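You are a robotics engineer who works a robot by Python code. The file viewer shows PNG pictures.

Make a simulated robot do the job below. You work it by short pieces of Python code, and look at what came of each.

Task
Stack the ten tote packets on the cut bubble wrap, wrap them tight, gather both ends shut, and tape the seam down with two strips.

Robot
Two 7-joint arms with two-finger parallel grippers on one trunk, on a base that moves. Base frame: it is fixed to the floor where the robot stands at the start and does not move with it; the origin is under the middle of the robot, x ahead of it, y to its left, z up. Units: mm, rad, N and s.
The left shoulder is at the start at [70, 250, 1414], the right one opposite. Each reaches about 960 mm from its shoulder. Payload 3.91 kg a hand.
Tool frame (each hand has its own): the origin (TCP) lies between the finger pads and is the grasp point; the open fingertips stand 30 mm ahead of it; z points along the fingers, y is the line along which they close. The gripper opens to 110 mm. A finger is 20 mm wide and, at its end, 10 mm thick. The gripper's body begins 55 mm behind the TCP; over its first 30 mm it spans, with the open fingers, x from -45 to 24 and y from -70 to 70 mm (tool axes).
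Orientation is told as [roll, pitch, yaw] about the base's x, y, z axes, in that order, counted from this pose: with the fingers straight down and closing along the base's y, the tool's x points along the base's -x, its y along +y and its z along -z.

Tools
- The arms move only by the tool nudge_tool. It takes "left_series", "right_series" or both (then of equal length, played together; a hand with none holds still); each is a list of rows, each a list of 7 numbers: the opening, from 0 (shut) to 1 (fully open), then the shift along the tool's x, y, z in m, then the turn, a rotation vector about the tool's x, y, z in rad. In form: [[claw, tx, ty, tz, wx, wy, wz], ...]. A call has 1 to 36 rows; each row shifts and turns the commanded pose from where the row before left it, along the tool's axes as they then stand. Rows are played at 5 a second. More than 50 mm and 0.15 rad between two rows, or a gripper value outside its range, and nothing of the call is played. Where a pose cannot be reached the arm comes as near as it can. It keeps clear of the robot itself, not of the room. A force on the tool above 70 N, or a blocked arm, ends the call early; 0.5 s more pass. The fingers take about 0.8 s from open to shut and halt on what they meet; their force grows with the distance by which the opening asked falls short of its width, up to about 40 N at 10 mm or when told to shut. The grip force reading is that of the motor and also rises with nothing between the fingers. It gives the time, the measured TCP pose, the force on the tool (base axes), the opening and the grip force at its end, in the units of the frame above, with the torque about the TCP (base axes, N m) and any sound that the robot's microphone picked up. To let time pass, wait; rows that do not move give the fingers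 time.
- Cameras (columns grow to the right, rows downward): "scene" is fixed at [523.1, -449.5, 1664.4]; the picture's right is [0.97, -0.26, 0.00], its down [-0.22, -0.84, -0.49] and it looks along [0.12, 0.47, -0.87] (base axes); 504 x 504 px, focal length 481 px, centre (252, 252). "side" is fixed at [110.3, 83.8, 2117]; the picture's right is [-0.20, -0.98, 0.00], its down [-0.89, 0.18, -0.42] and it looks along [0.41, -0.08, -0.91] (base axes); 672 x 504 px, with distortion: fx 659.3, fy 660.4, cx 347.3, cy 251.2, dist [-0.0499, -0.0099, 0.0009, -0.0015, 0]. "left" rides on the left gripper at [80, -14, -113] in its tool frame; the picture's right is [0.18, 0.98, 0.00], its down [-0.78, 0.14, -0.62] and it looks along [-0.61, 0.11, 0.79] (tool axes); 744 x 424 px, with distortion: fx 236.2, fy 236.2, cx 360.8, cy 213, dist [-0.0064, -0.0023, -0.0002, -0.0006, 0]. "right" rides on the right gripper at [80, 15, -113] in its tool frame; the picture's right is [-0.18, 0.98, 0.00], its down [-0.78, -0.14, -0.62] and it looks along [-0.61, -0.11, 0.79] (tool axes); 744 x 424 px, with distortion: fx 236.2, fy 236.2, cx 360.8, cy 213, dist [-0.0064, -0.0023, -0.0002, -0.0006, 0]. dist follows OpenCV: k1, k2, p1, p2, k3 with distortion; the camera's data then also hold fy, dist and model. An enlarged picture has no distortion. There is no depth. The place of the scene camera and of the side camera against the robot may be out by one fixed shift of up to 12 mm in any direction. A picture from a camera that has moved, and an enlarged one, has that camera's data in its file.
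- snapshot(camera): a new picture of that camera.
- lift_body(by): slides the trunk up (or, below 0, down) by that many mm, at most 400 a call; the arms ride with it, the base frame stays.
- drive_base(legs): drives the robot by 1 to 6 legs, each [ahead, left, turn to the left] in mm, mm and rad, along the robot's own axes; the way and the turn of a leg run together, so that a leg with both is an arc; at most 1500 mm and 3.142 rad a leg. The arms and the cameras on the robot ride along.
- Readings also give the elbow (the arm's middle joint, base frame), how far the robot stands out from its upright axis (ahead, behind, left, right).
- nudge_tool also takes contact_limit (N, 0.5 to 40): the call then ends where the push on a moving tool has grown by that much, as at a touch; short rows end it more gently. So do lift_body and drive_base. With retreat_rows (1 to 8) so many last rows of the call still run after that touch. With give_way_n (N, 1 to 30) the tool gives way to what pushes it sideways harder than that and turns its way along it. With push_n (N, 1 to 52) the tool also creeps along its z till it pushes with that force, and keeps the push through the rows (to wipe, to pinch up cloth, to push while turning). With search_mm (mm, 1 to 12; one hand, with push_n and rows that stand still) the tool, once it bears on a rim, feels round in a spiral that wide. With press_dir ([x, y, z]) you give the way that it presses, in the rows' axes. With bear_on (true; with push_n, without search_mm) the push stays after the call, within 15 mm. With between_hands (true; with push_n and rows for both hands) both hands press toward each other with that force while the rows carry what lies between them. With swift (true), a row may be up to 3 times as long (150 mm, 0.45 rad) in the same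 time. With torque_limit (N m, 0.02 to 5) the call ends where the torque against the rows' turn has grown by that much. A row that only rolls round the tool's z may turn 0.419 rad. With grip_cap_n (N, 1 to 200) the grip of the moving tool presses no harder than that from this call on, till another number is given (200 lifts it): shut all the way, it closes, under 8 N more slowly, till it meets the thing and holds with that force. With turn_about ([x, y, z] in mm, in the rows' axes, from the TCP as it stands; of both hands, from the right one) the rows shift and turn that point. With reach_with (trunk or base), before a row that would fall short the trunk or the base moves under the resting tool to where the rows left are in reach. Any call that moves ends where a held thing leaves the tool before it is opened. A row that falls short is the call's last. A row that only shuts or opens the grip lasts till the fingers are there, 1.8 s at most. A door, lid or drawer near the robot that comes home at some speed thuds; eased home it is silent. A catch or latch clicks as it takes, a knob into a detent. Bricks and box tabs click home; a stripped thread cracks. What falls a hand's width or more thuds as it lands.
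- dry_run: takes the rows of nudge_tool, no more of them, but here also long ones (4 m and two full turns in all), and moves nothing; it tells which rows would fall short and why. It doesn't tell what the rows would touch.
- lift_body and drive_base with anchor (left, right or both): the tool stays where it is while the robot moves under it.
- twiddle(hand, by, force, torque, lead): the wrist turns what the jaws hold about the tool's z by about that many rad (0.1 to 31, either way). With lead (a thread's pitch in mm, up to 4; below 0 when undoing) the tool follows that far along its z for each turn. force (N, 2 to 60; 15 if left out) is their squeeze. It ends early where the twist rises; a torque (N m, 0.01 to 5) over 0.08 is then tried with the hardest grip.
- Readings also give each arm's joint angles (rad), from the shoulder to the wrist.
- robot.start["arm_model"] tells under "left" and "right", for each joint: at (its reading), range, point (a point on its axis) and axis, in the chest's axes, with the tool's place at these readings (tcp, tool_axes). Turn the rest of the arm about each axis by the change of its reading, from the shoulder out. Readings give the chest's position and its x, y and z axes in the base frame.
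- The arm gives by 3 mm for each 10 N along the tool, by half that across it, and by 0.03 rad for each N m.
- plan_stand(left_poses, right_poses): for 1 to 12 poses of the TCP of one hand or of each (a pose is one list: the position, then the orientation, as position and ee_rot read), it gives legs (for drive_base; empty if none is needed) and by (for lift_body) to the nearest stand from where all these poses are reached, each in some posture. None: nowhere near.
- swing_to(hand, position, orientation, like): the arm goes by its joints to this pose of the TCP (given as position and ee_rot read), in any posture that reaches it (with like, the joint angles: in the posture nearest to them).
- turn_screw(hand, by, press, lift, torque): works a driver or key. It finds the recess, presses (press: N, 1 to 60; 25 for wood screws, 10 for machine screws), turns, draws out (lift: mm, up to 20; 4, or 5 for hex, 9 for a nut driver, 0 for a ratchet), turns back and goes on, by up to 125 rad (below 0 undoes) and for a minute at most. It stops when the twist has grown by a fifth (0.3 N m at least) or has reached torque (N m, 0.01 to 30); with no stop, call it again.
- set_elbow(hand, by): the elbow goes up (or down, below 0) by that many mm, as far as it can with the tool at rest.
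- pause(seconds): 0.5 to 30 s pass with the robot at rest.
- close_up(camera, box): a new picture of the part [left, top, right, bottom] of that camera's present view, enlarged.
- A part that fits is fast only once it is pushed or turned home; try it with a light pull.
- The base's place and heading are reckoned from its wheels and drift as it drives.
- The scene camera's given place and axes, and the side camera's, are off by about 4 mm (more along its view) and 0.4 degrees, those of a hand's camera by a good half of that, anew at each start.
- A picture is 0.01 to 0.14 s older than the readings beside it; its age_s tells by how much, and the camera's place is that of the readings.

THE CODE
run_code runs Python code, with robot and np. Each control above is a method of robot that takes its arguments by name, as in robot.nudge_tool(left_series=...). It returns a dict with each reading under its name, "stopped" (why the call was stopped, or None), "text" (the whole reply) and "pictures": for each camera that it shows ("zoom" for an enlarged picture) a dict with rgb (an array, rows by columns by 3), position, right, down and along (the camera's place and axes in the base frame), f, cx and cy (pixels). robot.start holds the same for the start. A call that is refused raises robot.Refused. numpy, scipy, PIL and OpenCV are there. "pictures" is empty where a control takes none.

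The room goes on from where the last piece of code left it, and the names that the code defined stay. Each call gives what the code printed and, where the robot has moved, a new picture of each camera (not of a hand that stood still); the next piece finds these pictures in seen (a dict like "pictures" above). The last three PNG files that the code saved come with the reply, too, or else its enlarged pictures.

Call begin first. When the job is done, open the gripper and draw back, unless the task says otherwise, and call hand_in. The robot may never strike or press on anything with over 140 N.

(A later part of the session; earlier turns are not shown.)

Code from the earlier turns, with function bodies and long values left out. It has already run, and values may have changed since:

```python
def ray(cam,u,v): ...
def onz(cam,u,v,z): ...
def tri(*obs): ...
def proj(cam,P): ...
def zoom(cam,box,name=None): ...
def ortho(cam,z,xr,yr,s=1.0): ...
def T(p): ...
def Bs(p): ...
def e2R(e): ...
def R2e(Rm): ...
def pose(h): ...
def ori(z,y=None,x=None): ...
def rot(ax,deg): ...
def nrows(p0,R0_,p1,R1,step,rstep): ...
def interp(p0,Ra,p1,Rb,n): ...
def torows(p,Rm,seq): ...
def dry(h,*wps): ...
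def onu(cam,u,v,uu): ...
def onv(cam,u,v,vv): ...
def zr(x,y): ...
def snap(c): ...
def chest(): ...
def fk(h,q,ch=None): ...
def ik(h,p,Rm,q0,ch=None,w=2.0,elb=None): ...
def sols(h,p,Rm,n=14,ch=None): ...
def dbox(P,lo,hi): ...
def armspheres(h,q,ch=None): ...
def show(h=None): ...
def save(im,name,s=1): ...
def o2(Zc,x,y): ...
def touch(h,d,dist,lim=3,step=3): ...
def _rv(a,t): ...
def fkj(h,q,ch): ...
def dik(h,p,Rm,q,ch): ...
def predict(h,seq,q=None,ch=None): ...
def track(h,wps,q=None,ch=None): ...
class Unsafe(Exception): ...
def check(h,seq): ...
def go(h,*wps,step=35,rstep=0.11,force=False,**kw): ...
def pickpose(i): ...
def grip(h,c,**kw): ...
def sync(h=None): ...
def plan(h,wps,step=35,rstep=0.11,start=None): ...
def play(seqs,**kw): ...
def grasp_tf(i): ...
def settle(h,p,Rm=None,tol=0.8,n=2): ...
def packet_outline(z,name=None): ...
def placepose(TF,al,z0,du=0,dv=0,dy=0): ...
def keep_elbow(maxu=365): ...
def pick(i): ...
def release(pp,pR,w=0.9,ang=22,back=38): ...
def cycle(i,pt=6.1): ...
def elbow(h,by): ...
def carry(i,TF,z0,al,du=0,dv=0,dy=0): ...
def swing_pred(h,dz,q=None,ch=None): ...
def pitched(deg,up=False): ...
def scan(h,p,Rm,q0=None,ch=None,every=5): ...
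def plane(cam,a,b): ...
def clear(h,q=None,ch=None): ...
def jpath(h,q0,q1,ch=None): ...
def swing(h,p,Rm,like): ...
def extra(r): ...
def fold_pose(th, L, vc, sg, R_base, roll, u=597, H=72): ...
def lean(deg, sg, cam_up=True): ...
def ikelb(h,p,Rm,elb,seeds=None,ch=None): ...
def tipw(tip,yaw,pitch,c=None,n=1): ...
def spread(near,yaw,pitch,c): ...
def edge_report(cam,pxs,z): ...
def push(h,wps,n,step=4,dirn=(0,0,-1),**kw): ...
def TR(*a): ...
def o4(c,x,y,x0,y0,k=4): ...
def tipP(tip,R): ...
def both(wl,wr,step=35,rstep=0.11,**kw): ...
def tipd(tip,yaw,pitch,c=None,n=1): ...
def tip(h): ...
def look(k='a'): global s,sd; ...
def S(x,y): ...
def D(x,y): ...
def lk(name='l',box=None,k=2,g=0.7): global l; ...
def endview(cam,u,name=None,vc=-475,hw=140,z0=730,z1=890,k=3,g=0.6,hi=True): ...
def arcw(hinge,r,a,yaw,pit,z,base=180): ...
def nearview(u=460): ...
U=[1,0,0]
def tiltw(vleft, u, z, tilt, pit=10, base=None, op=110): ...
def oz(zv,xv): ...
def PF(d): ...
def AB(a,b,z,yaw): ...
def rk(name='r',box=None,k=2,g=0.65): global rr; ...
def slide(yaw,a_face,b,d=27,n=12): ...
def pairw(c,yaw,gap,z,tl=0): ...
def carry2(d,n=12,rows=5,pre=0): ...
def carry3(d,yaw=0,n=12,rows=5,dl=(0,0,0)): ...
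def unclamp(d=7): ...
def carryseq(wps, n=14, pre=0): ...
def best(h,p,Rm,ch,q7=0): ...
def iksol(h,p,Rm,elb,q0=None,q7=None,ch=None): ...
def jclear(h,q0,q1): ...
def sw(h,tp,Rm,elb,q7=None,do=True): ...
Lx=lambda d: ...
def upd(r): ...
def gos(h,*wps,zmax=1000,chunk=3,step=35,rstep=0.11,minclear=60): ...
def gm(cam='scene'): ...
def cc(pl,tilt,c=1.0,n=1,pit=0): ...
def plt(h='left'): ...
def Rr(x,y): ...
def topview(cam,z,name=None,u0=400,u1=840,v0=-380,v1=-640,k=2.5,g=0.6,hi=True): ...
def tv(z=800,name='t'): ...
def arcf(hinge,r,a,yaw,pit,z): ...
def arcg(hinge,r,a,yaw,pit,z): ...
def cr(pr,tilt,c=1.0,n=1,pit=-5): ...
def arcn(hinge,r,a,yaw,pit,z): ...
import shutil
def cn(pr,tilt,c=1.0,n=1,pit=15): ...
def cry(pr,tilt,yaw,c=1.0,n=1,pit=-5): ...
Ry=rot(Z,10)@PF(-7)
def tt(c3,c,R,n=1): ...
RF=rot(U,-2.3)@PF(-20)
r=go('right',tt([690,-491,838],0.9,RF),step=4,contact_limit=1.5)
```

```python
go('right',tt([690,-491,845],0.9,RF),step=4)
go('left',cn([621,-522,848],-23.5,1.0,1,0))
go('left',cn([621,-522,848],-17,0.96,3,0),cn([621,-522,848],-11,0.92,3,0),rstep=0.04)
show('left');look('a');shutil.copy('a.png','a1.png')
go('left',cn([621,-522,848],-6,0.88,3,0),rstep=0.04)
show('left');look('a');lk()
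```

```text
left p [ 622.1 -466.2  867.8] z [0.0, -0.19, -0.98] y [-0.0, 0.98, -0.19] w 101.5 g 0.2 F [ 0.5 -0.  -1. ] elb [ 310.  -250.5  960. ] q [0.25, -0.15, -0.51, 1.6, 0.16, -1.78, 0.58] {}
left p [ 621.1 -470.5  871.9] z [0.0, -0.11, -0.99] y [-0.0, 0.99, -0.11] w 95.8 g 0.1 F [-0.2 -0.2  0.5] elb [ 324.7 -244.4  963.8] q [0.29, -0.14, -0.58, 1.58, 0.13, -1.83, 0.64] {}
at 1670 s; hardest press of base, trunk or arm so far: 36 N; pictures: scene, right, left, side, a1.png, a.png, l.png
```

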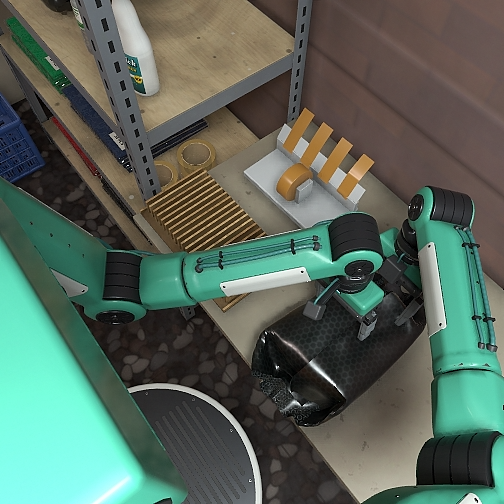

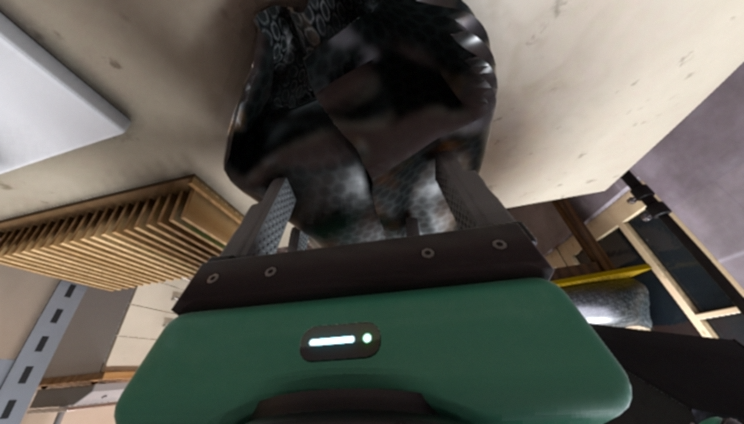

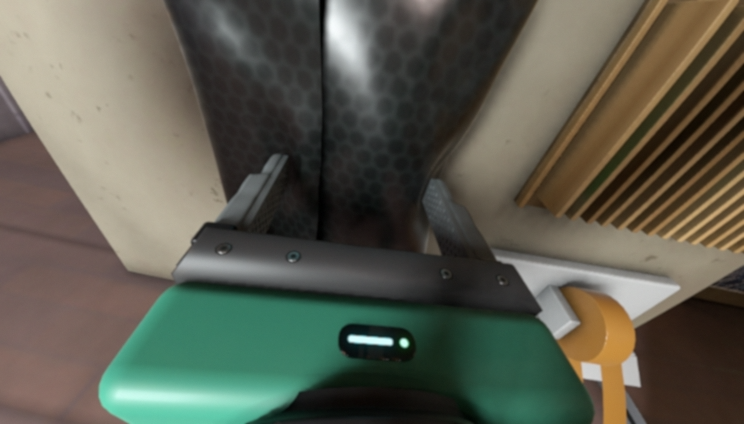

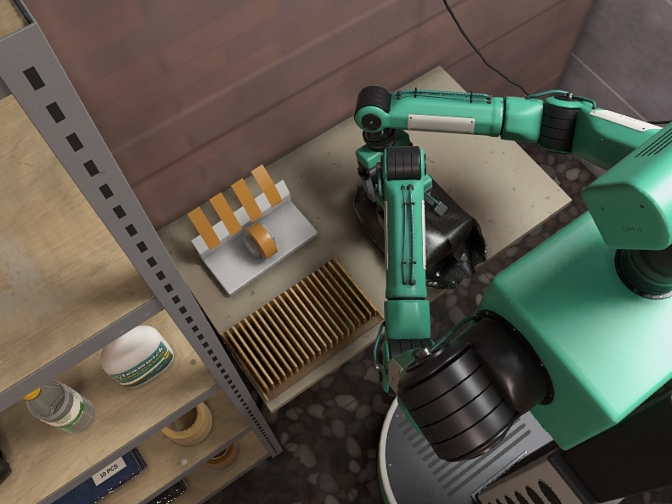

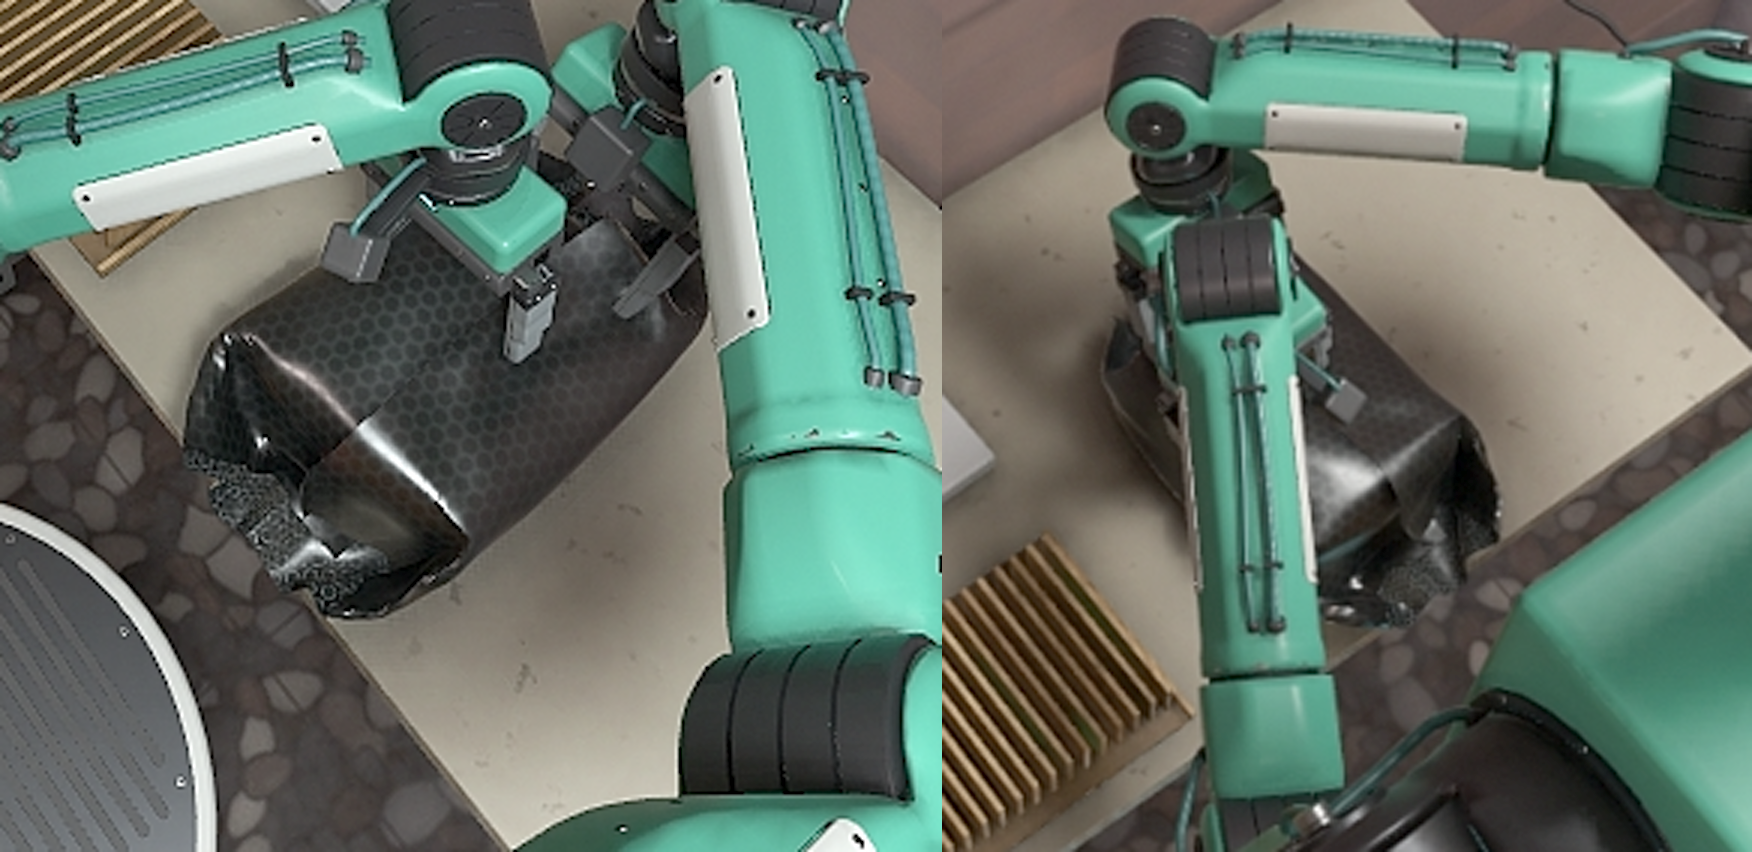

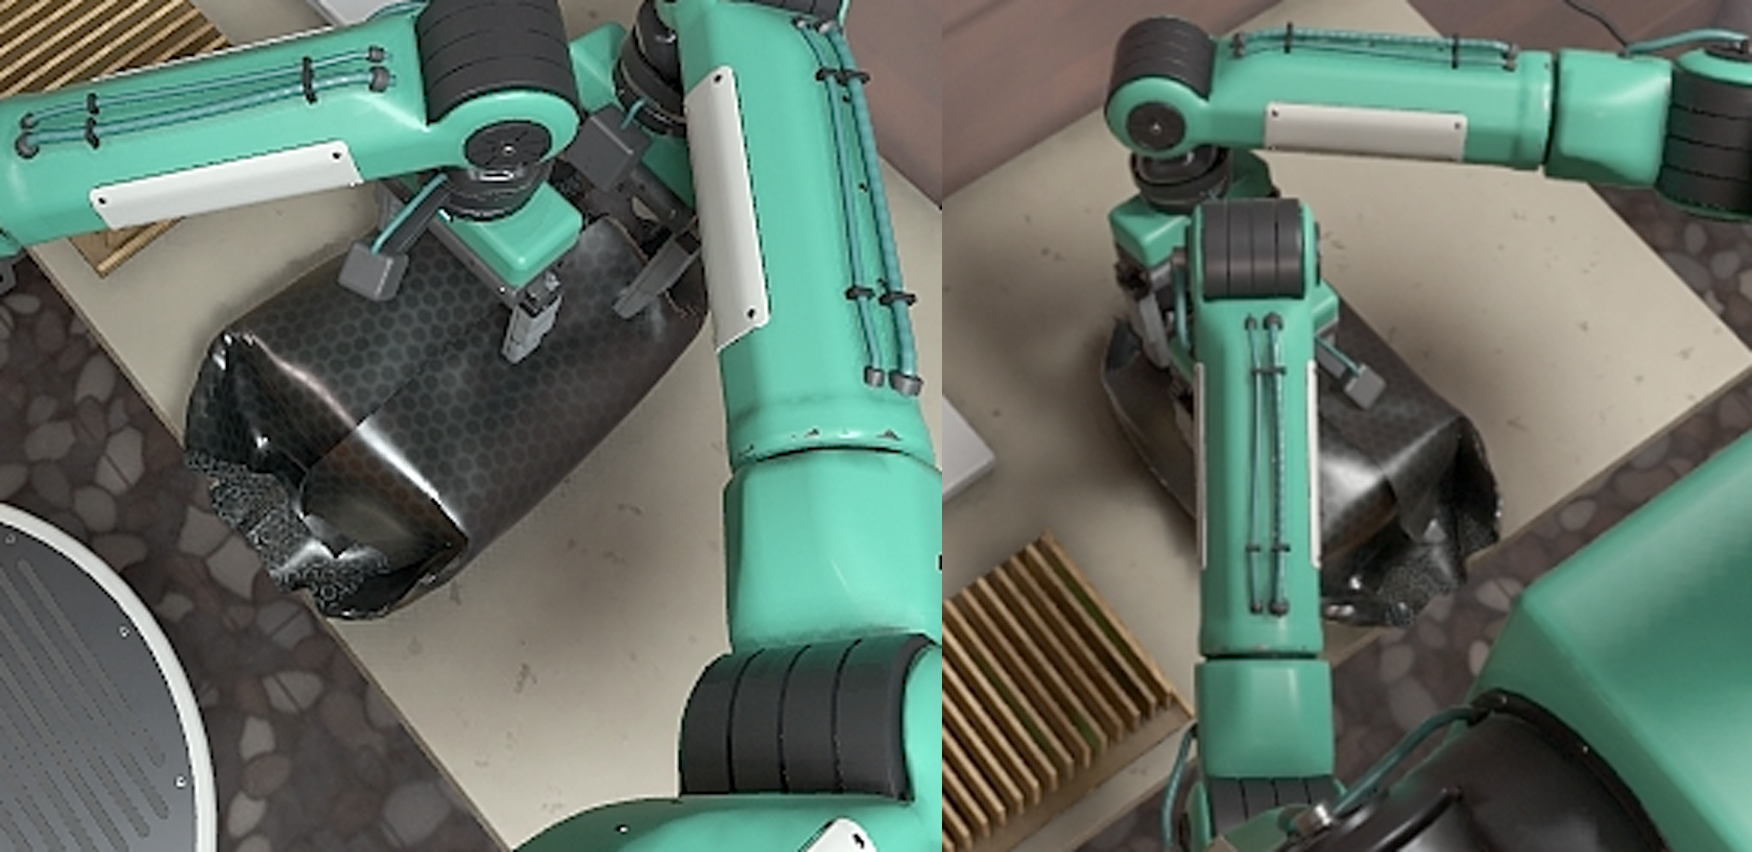

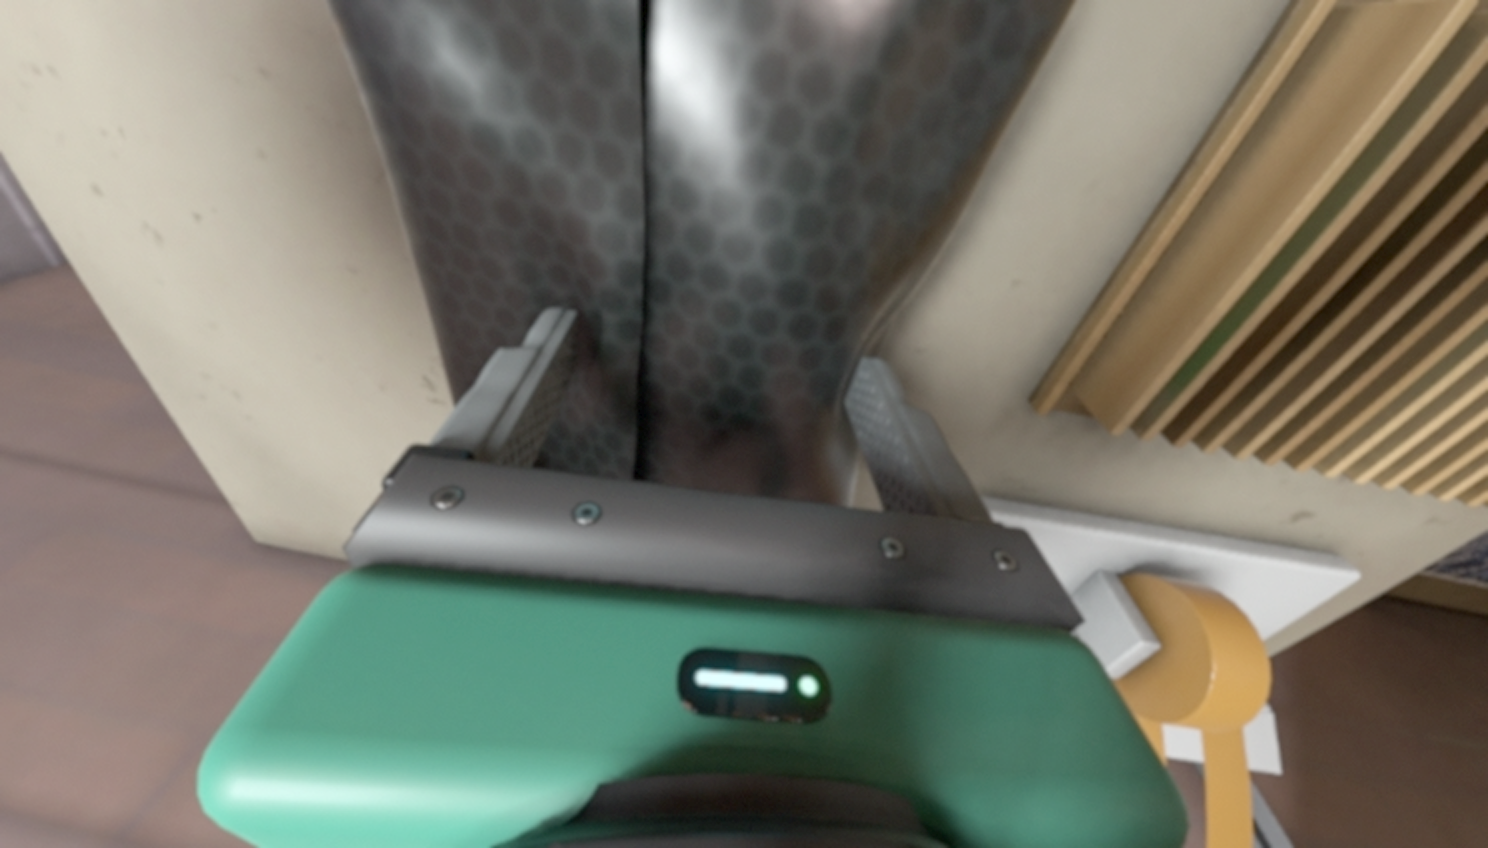

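```python
RL=rot(U,-2.3)@pitched(15)
go('left',cn([619,-524,864],-5,0.92,2,3),step=8)
go('left',tt([552,-487,868],1.0,RL),step=14)
look('a');shutil.copy('a.png','a1.png')
r=go('left',tt([548,-487,838],1.0,RL),step=4,contact_limit=1.5)
print(tip('left'));show('right');show('left')
look('a');lk()
```

```text
MSG ["stopped in row 8 (left hand): the force on the tool changed by as much as was asked; the commanded pose now lies on the row's line, as far along as the tool got"]
[ 548.2 -487.2  836.6]
right p [ 700.2 -491.1  872.8] z [-0.34, -0.03, -0.94] y [-0.01, -1.0, 0.04] w 99.0 g 0.1 F [-0.1  0.2 -1.1] elb [ 499.6 -744.8 1088.2] q [0.87, 0.22, -1.14, 1.18, 1.08, -1.77, -2.28] {'wall': 103}
left p [ 540.3 -485.9  865.5] z [0.26, -0.04, -0.96] y [-0.0, 1.0, -0.05] w 108.4 g 0.1 F [ 0.9 -0.3  2.1] elb [ 246.1 -216.5  938.5] q [0.1, -0.07, -0.81, 1.81, -0.14, -1.71, 0.79] {}
at 1676 s; hardest press of base, trunk or arm so far: 36 N; pictures: scene, left, side, a1.png, a.png, l.png
```

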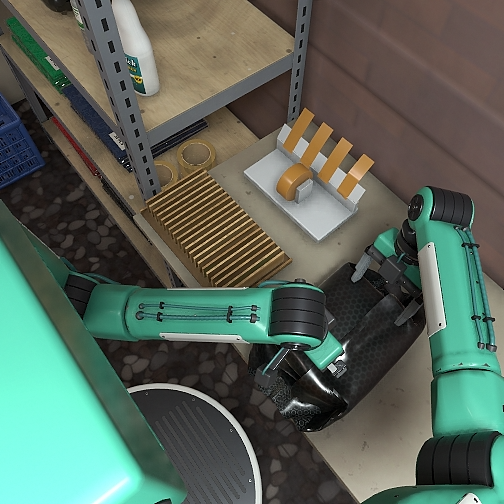

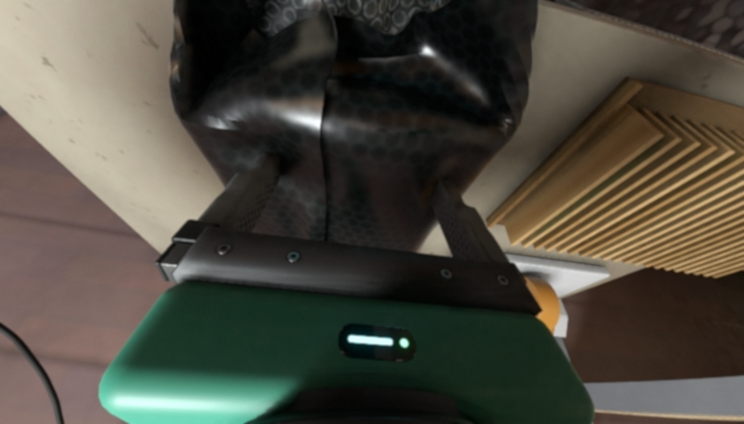

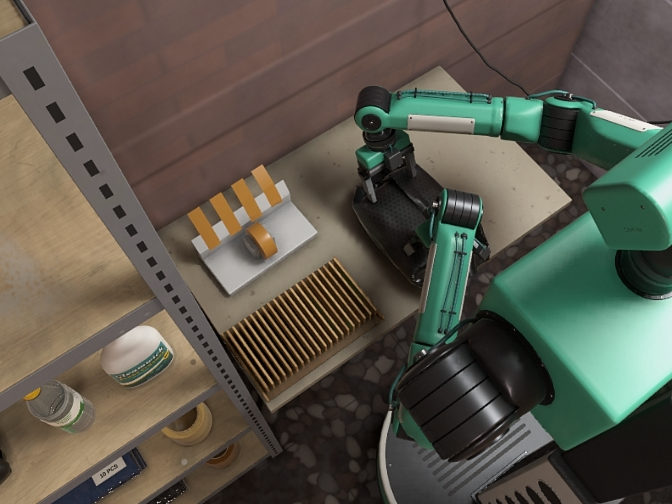

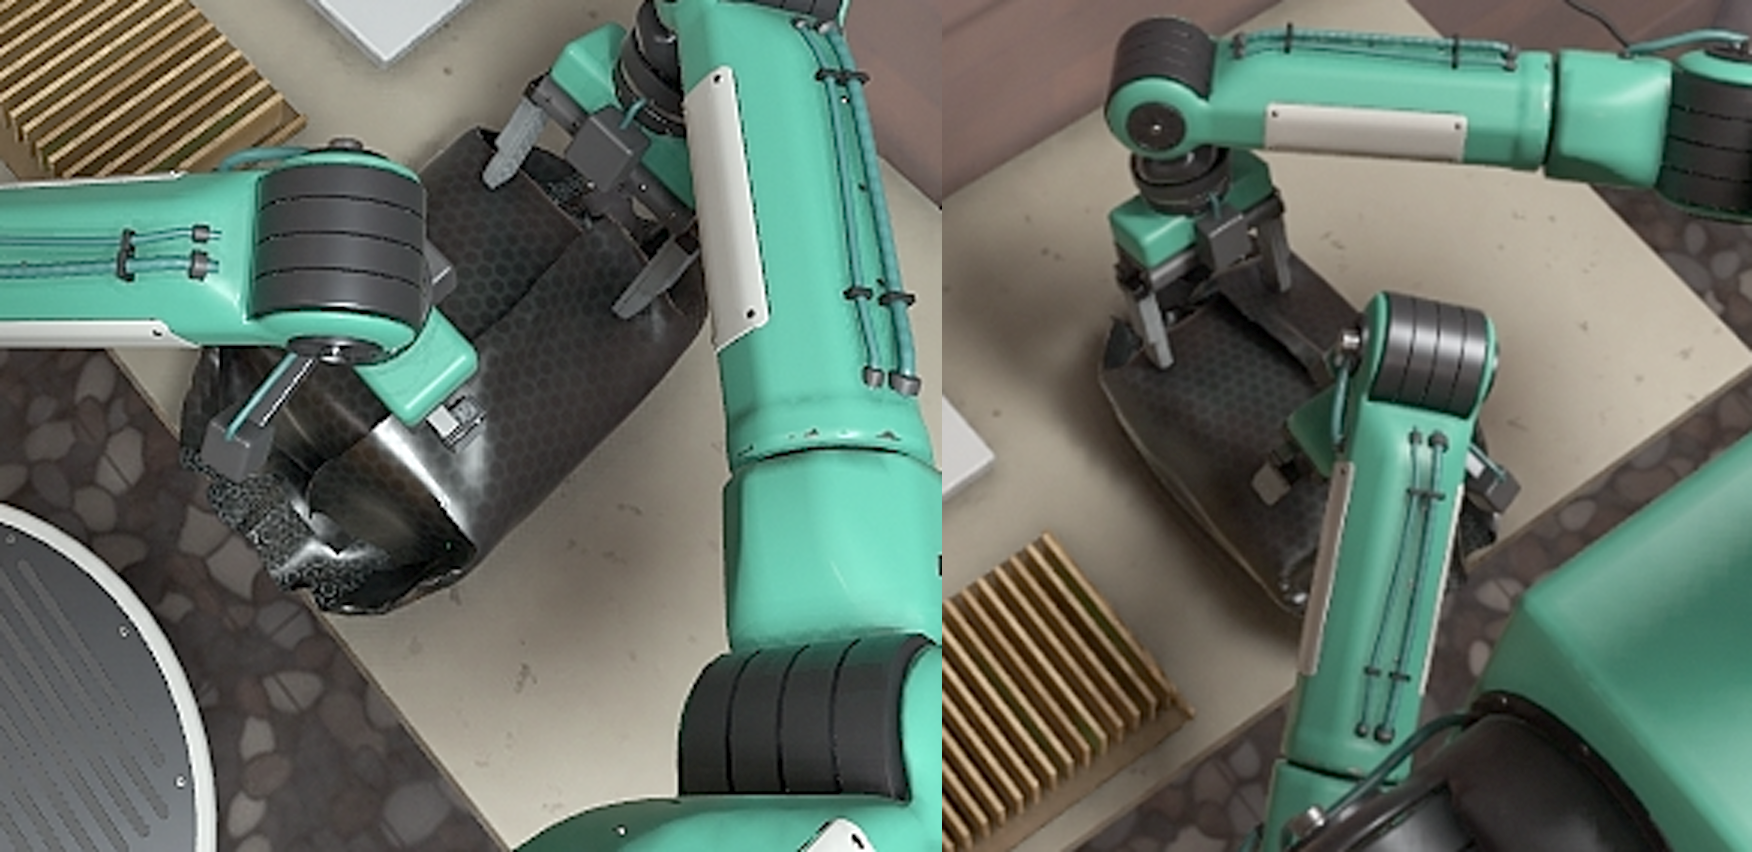

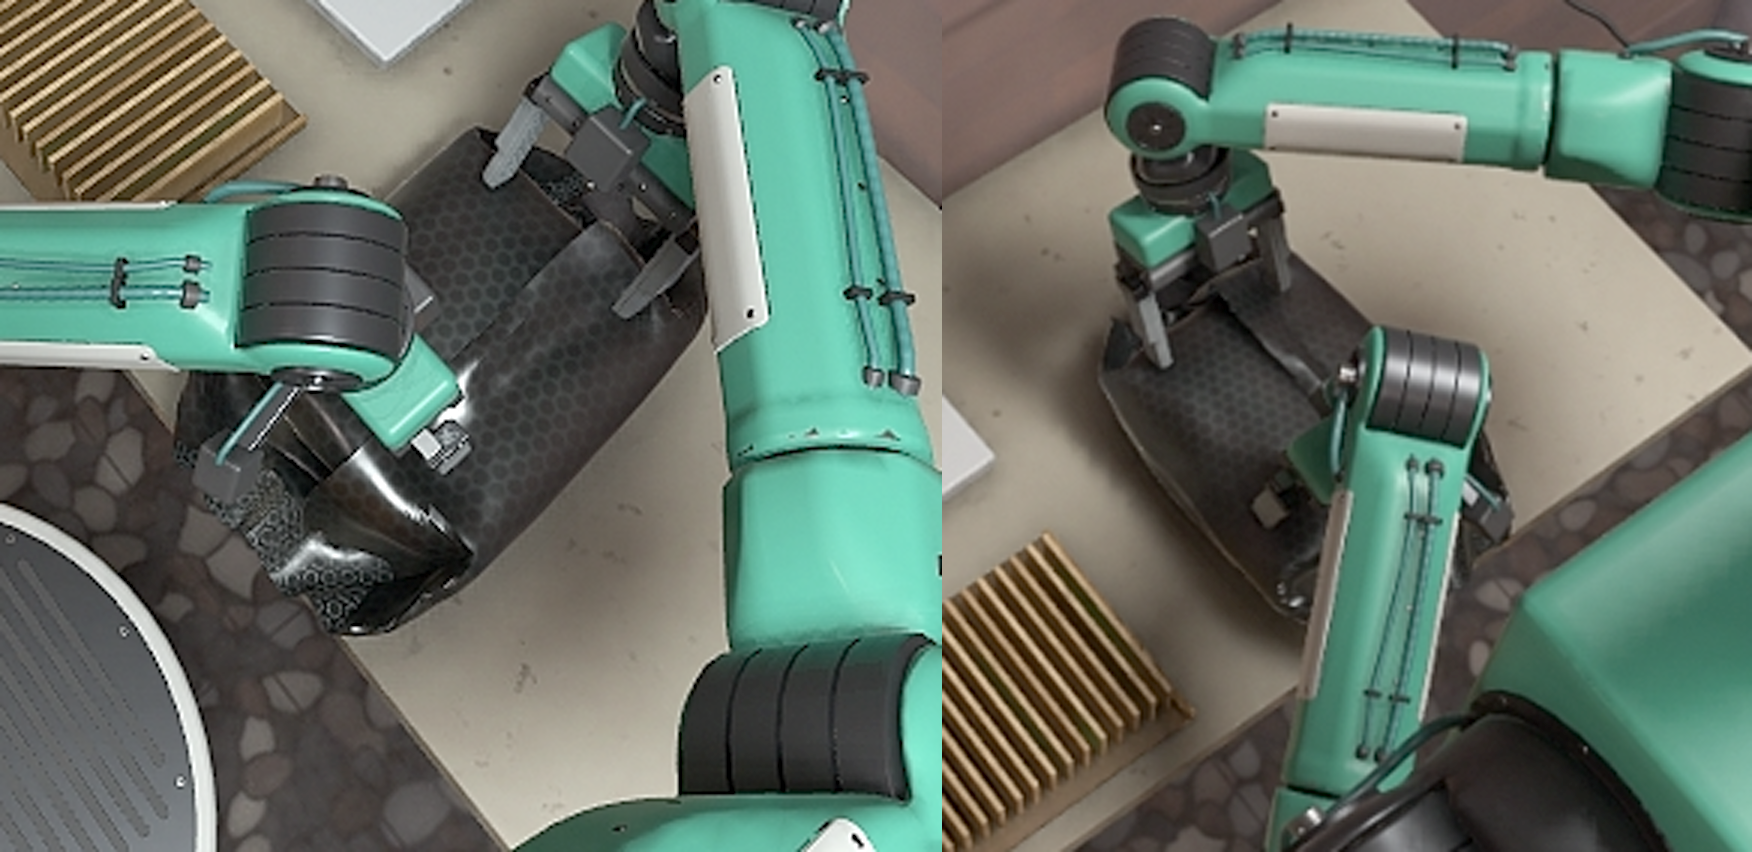

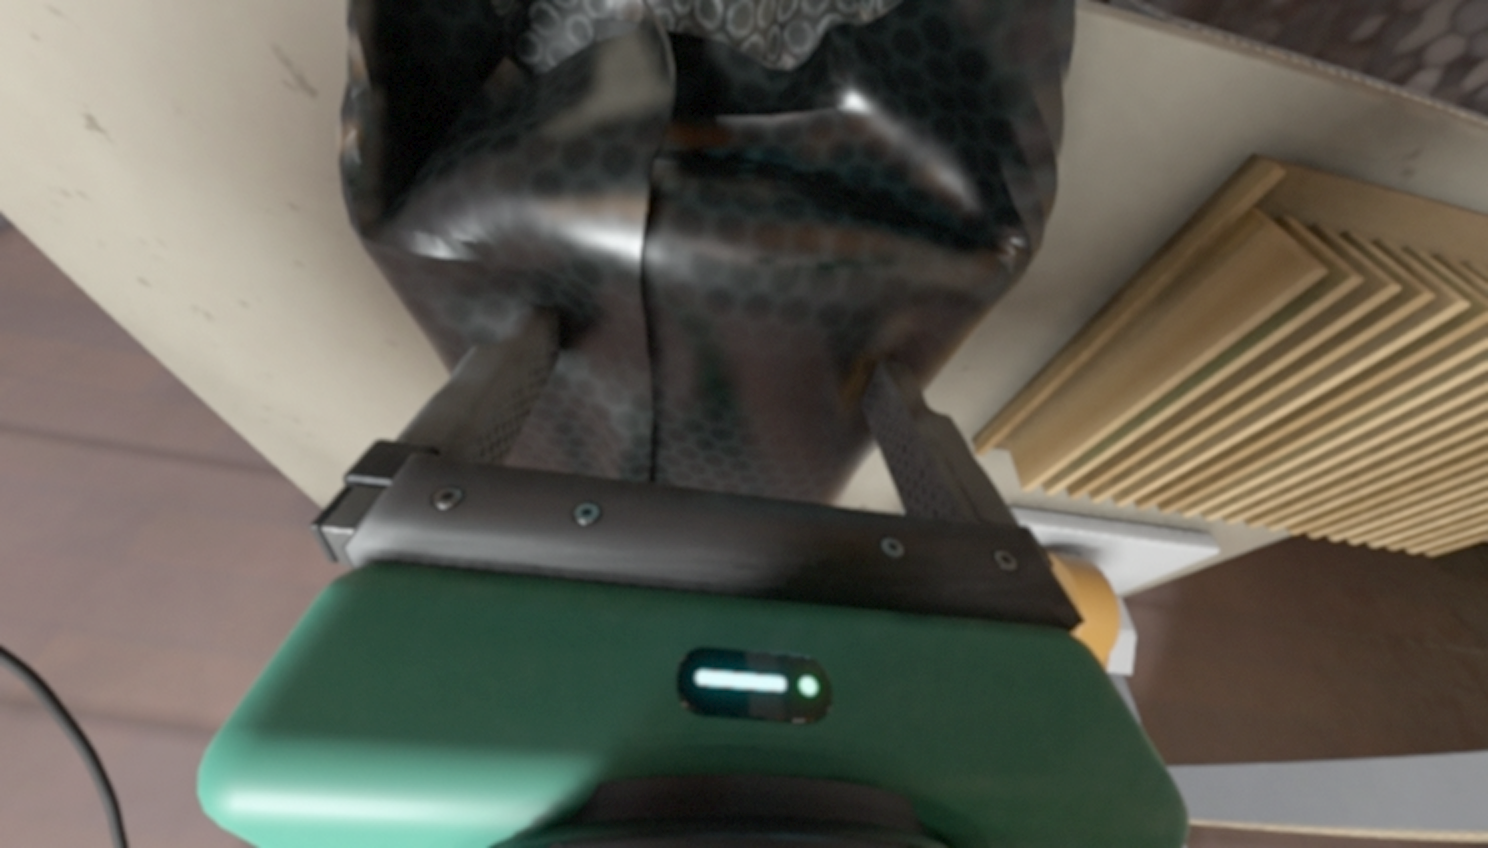

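```python
go('left',tt([548,-487,842],1.0,RL,2),step=4)
both([tt([548,-483,842],0.76,RL,8)],[tt([690,-489,845],0.84,RF,8)])
show('right');show('left')
look('a');lk();rk()
```

```text
right p [ 697.8 -489.5  872.8] z [-0.34, -0.04, -0.94] y [-0.01, -1.0, 0.04] w 92.4 g 0.1 F [-0.   0.4 -0.5] elb [ 500.9 -743.  1090.2] q [0.87, 0.21, -1.14, 1.18, 1.08, -1.77, -2.28] {'wall': 103}
left p [ 541.4 -482.4  870.7] z [0.26, -0.04, -0.97] y [0.0, 1.0, -0.04] w 83.0 g 0.0 F [ 1.  -0.5  0.2] elb [ 247.7 -219.1  940.7] q [0.1, -0.07, -0.8, 1.82, -0.14, -1.73, 0.78] {}
at 1694 s; hardest press of base, trunk or arm so far: 36 N; pictures: scene, right, left, side, a.png, l.png, r.png
```

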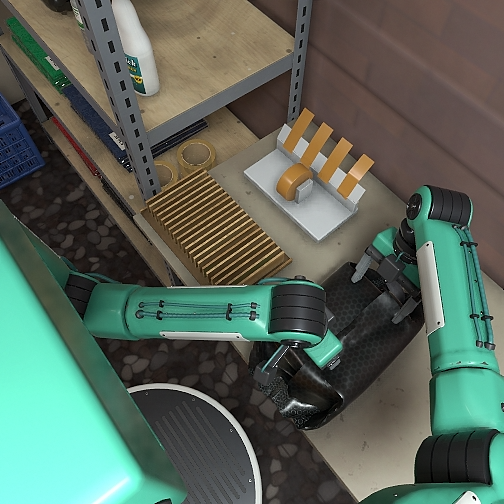

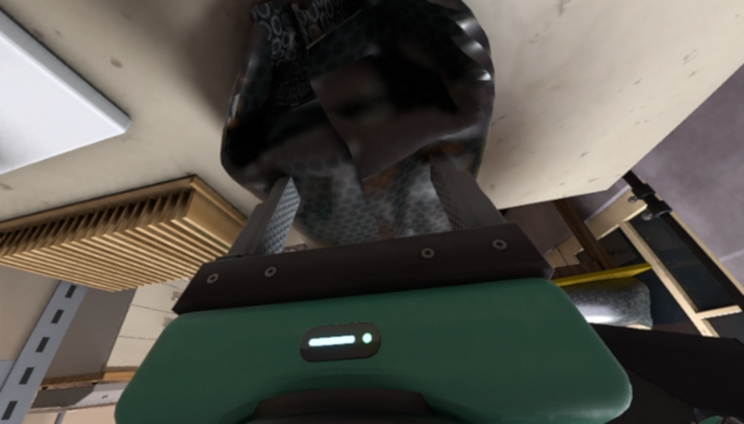

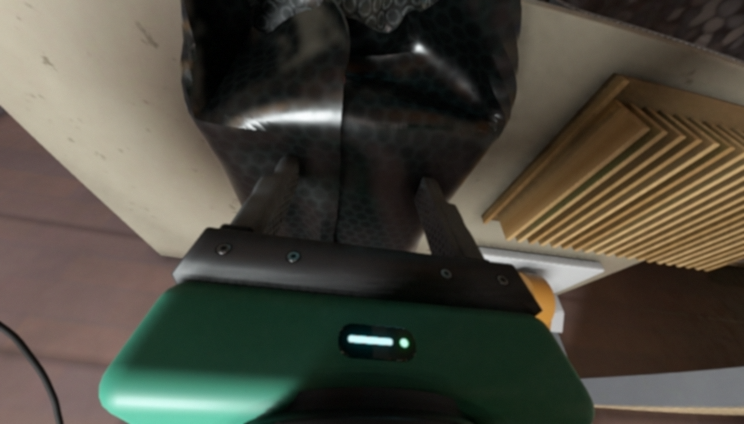

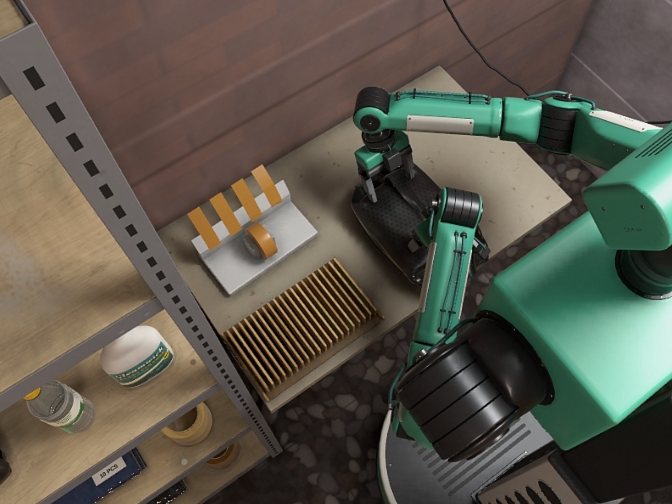

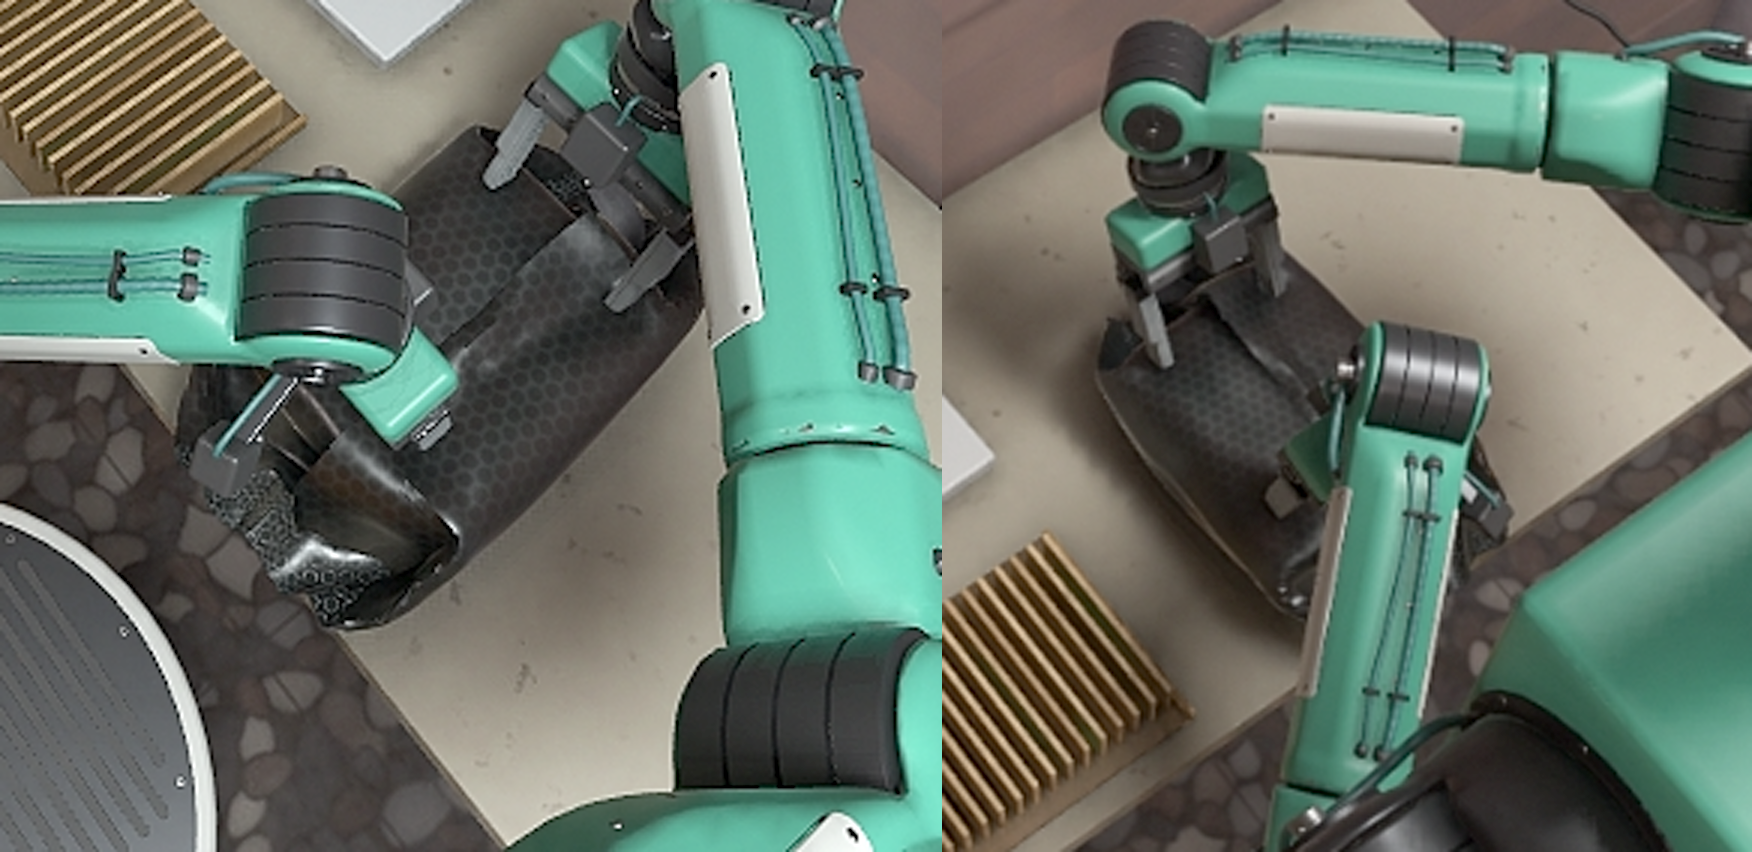

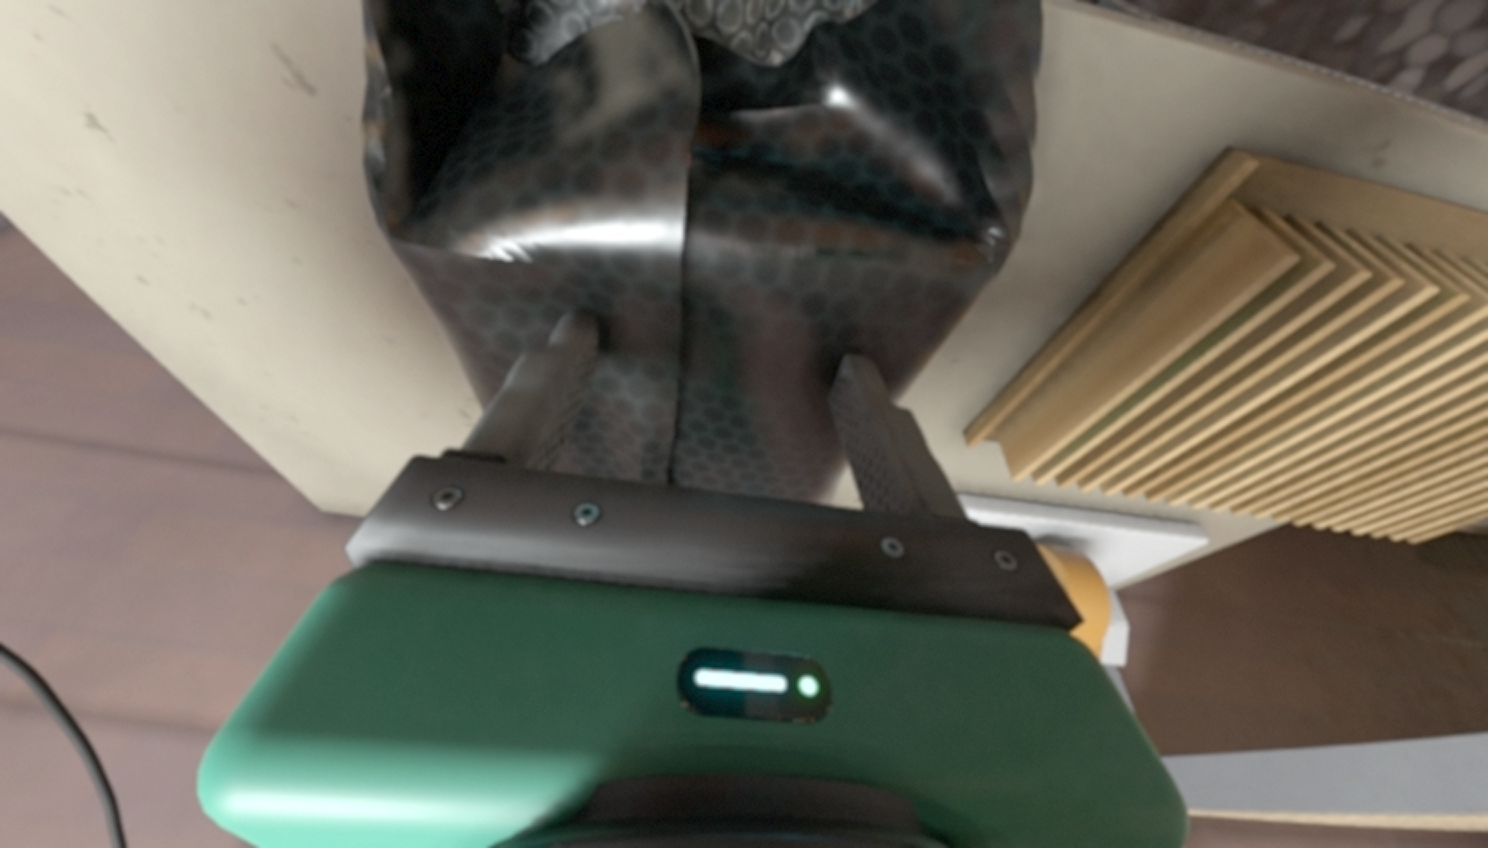

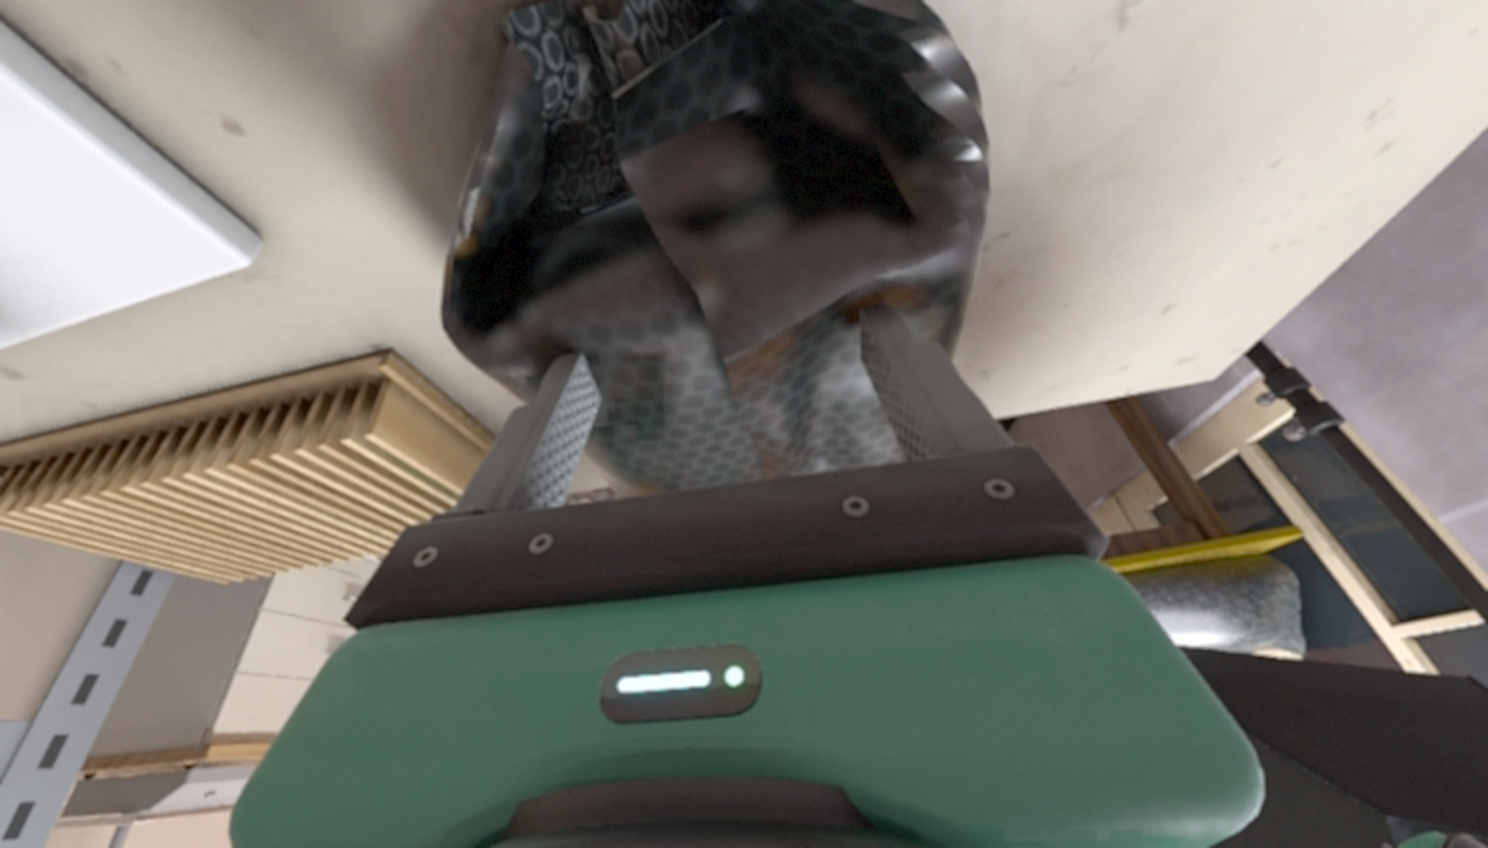

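```python
both([tt([548,-482,841.5],0.54,RL,3)],[tt([690,-490,844],0.72,RF,3)])
robot.pause(seconds=0.5)
show('right');show('left')
look('a');lk();tv(835)
```

```text
right p [ 698.8 -489.   873. ] z [-0.34, -0.04, -0.94] y [-0.01, -1.0, 0.04] w 78.2 g 0.2 F [-0.2 -0.2 -0.8] elb [ 502.2 -742.7 1088.8] q [0.87, 0.21, -1.14, 1.17, 1.08, -1.77, -2.28] {'wall': 102}
left p [ 540.8 -480.4  870.3] z [0.26, -0.04, -0.97] y [-0.0, 1.0, -0.04] w 59.6 g 0.1 F [-0.5  0.1  0.2] elb [ 245.9 -217.1  940.2] q [0.1, -0.06, -0.8, 1.83, -0.14, -1.73, 0.78] {}
at 1701 s; hardest press of base, trunk or arm so far: 36 N; pictures: scene, right, left, side, a.png, l.png, t.png
```

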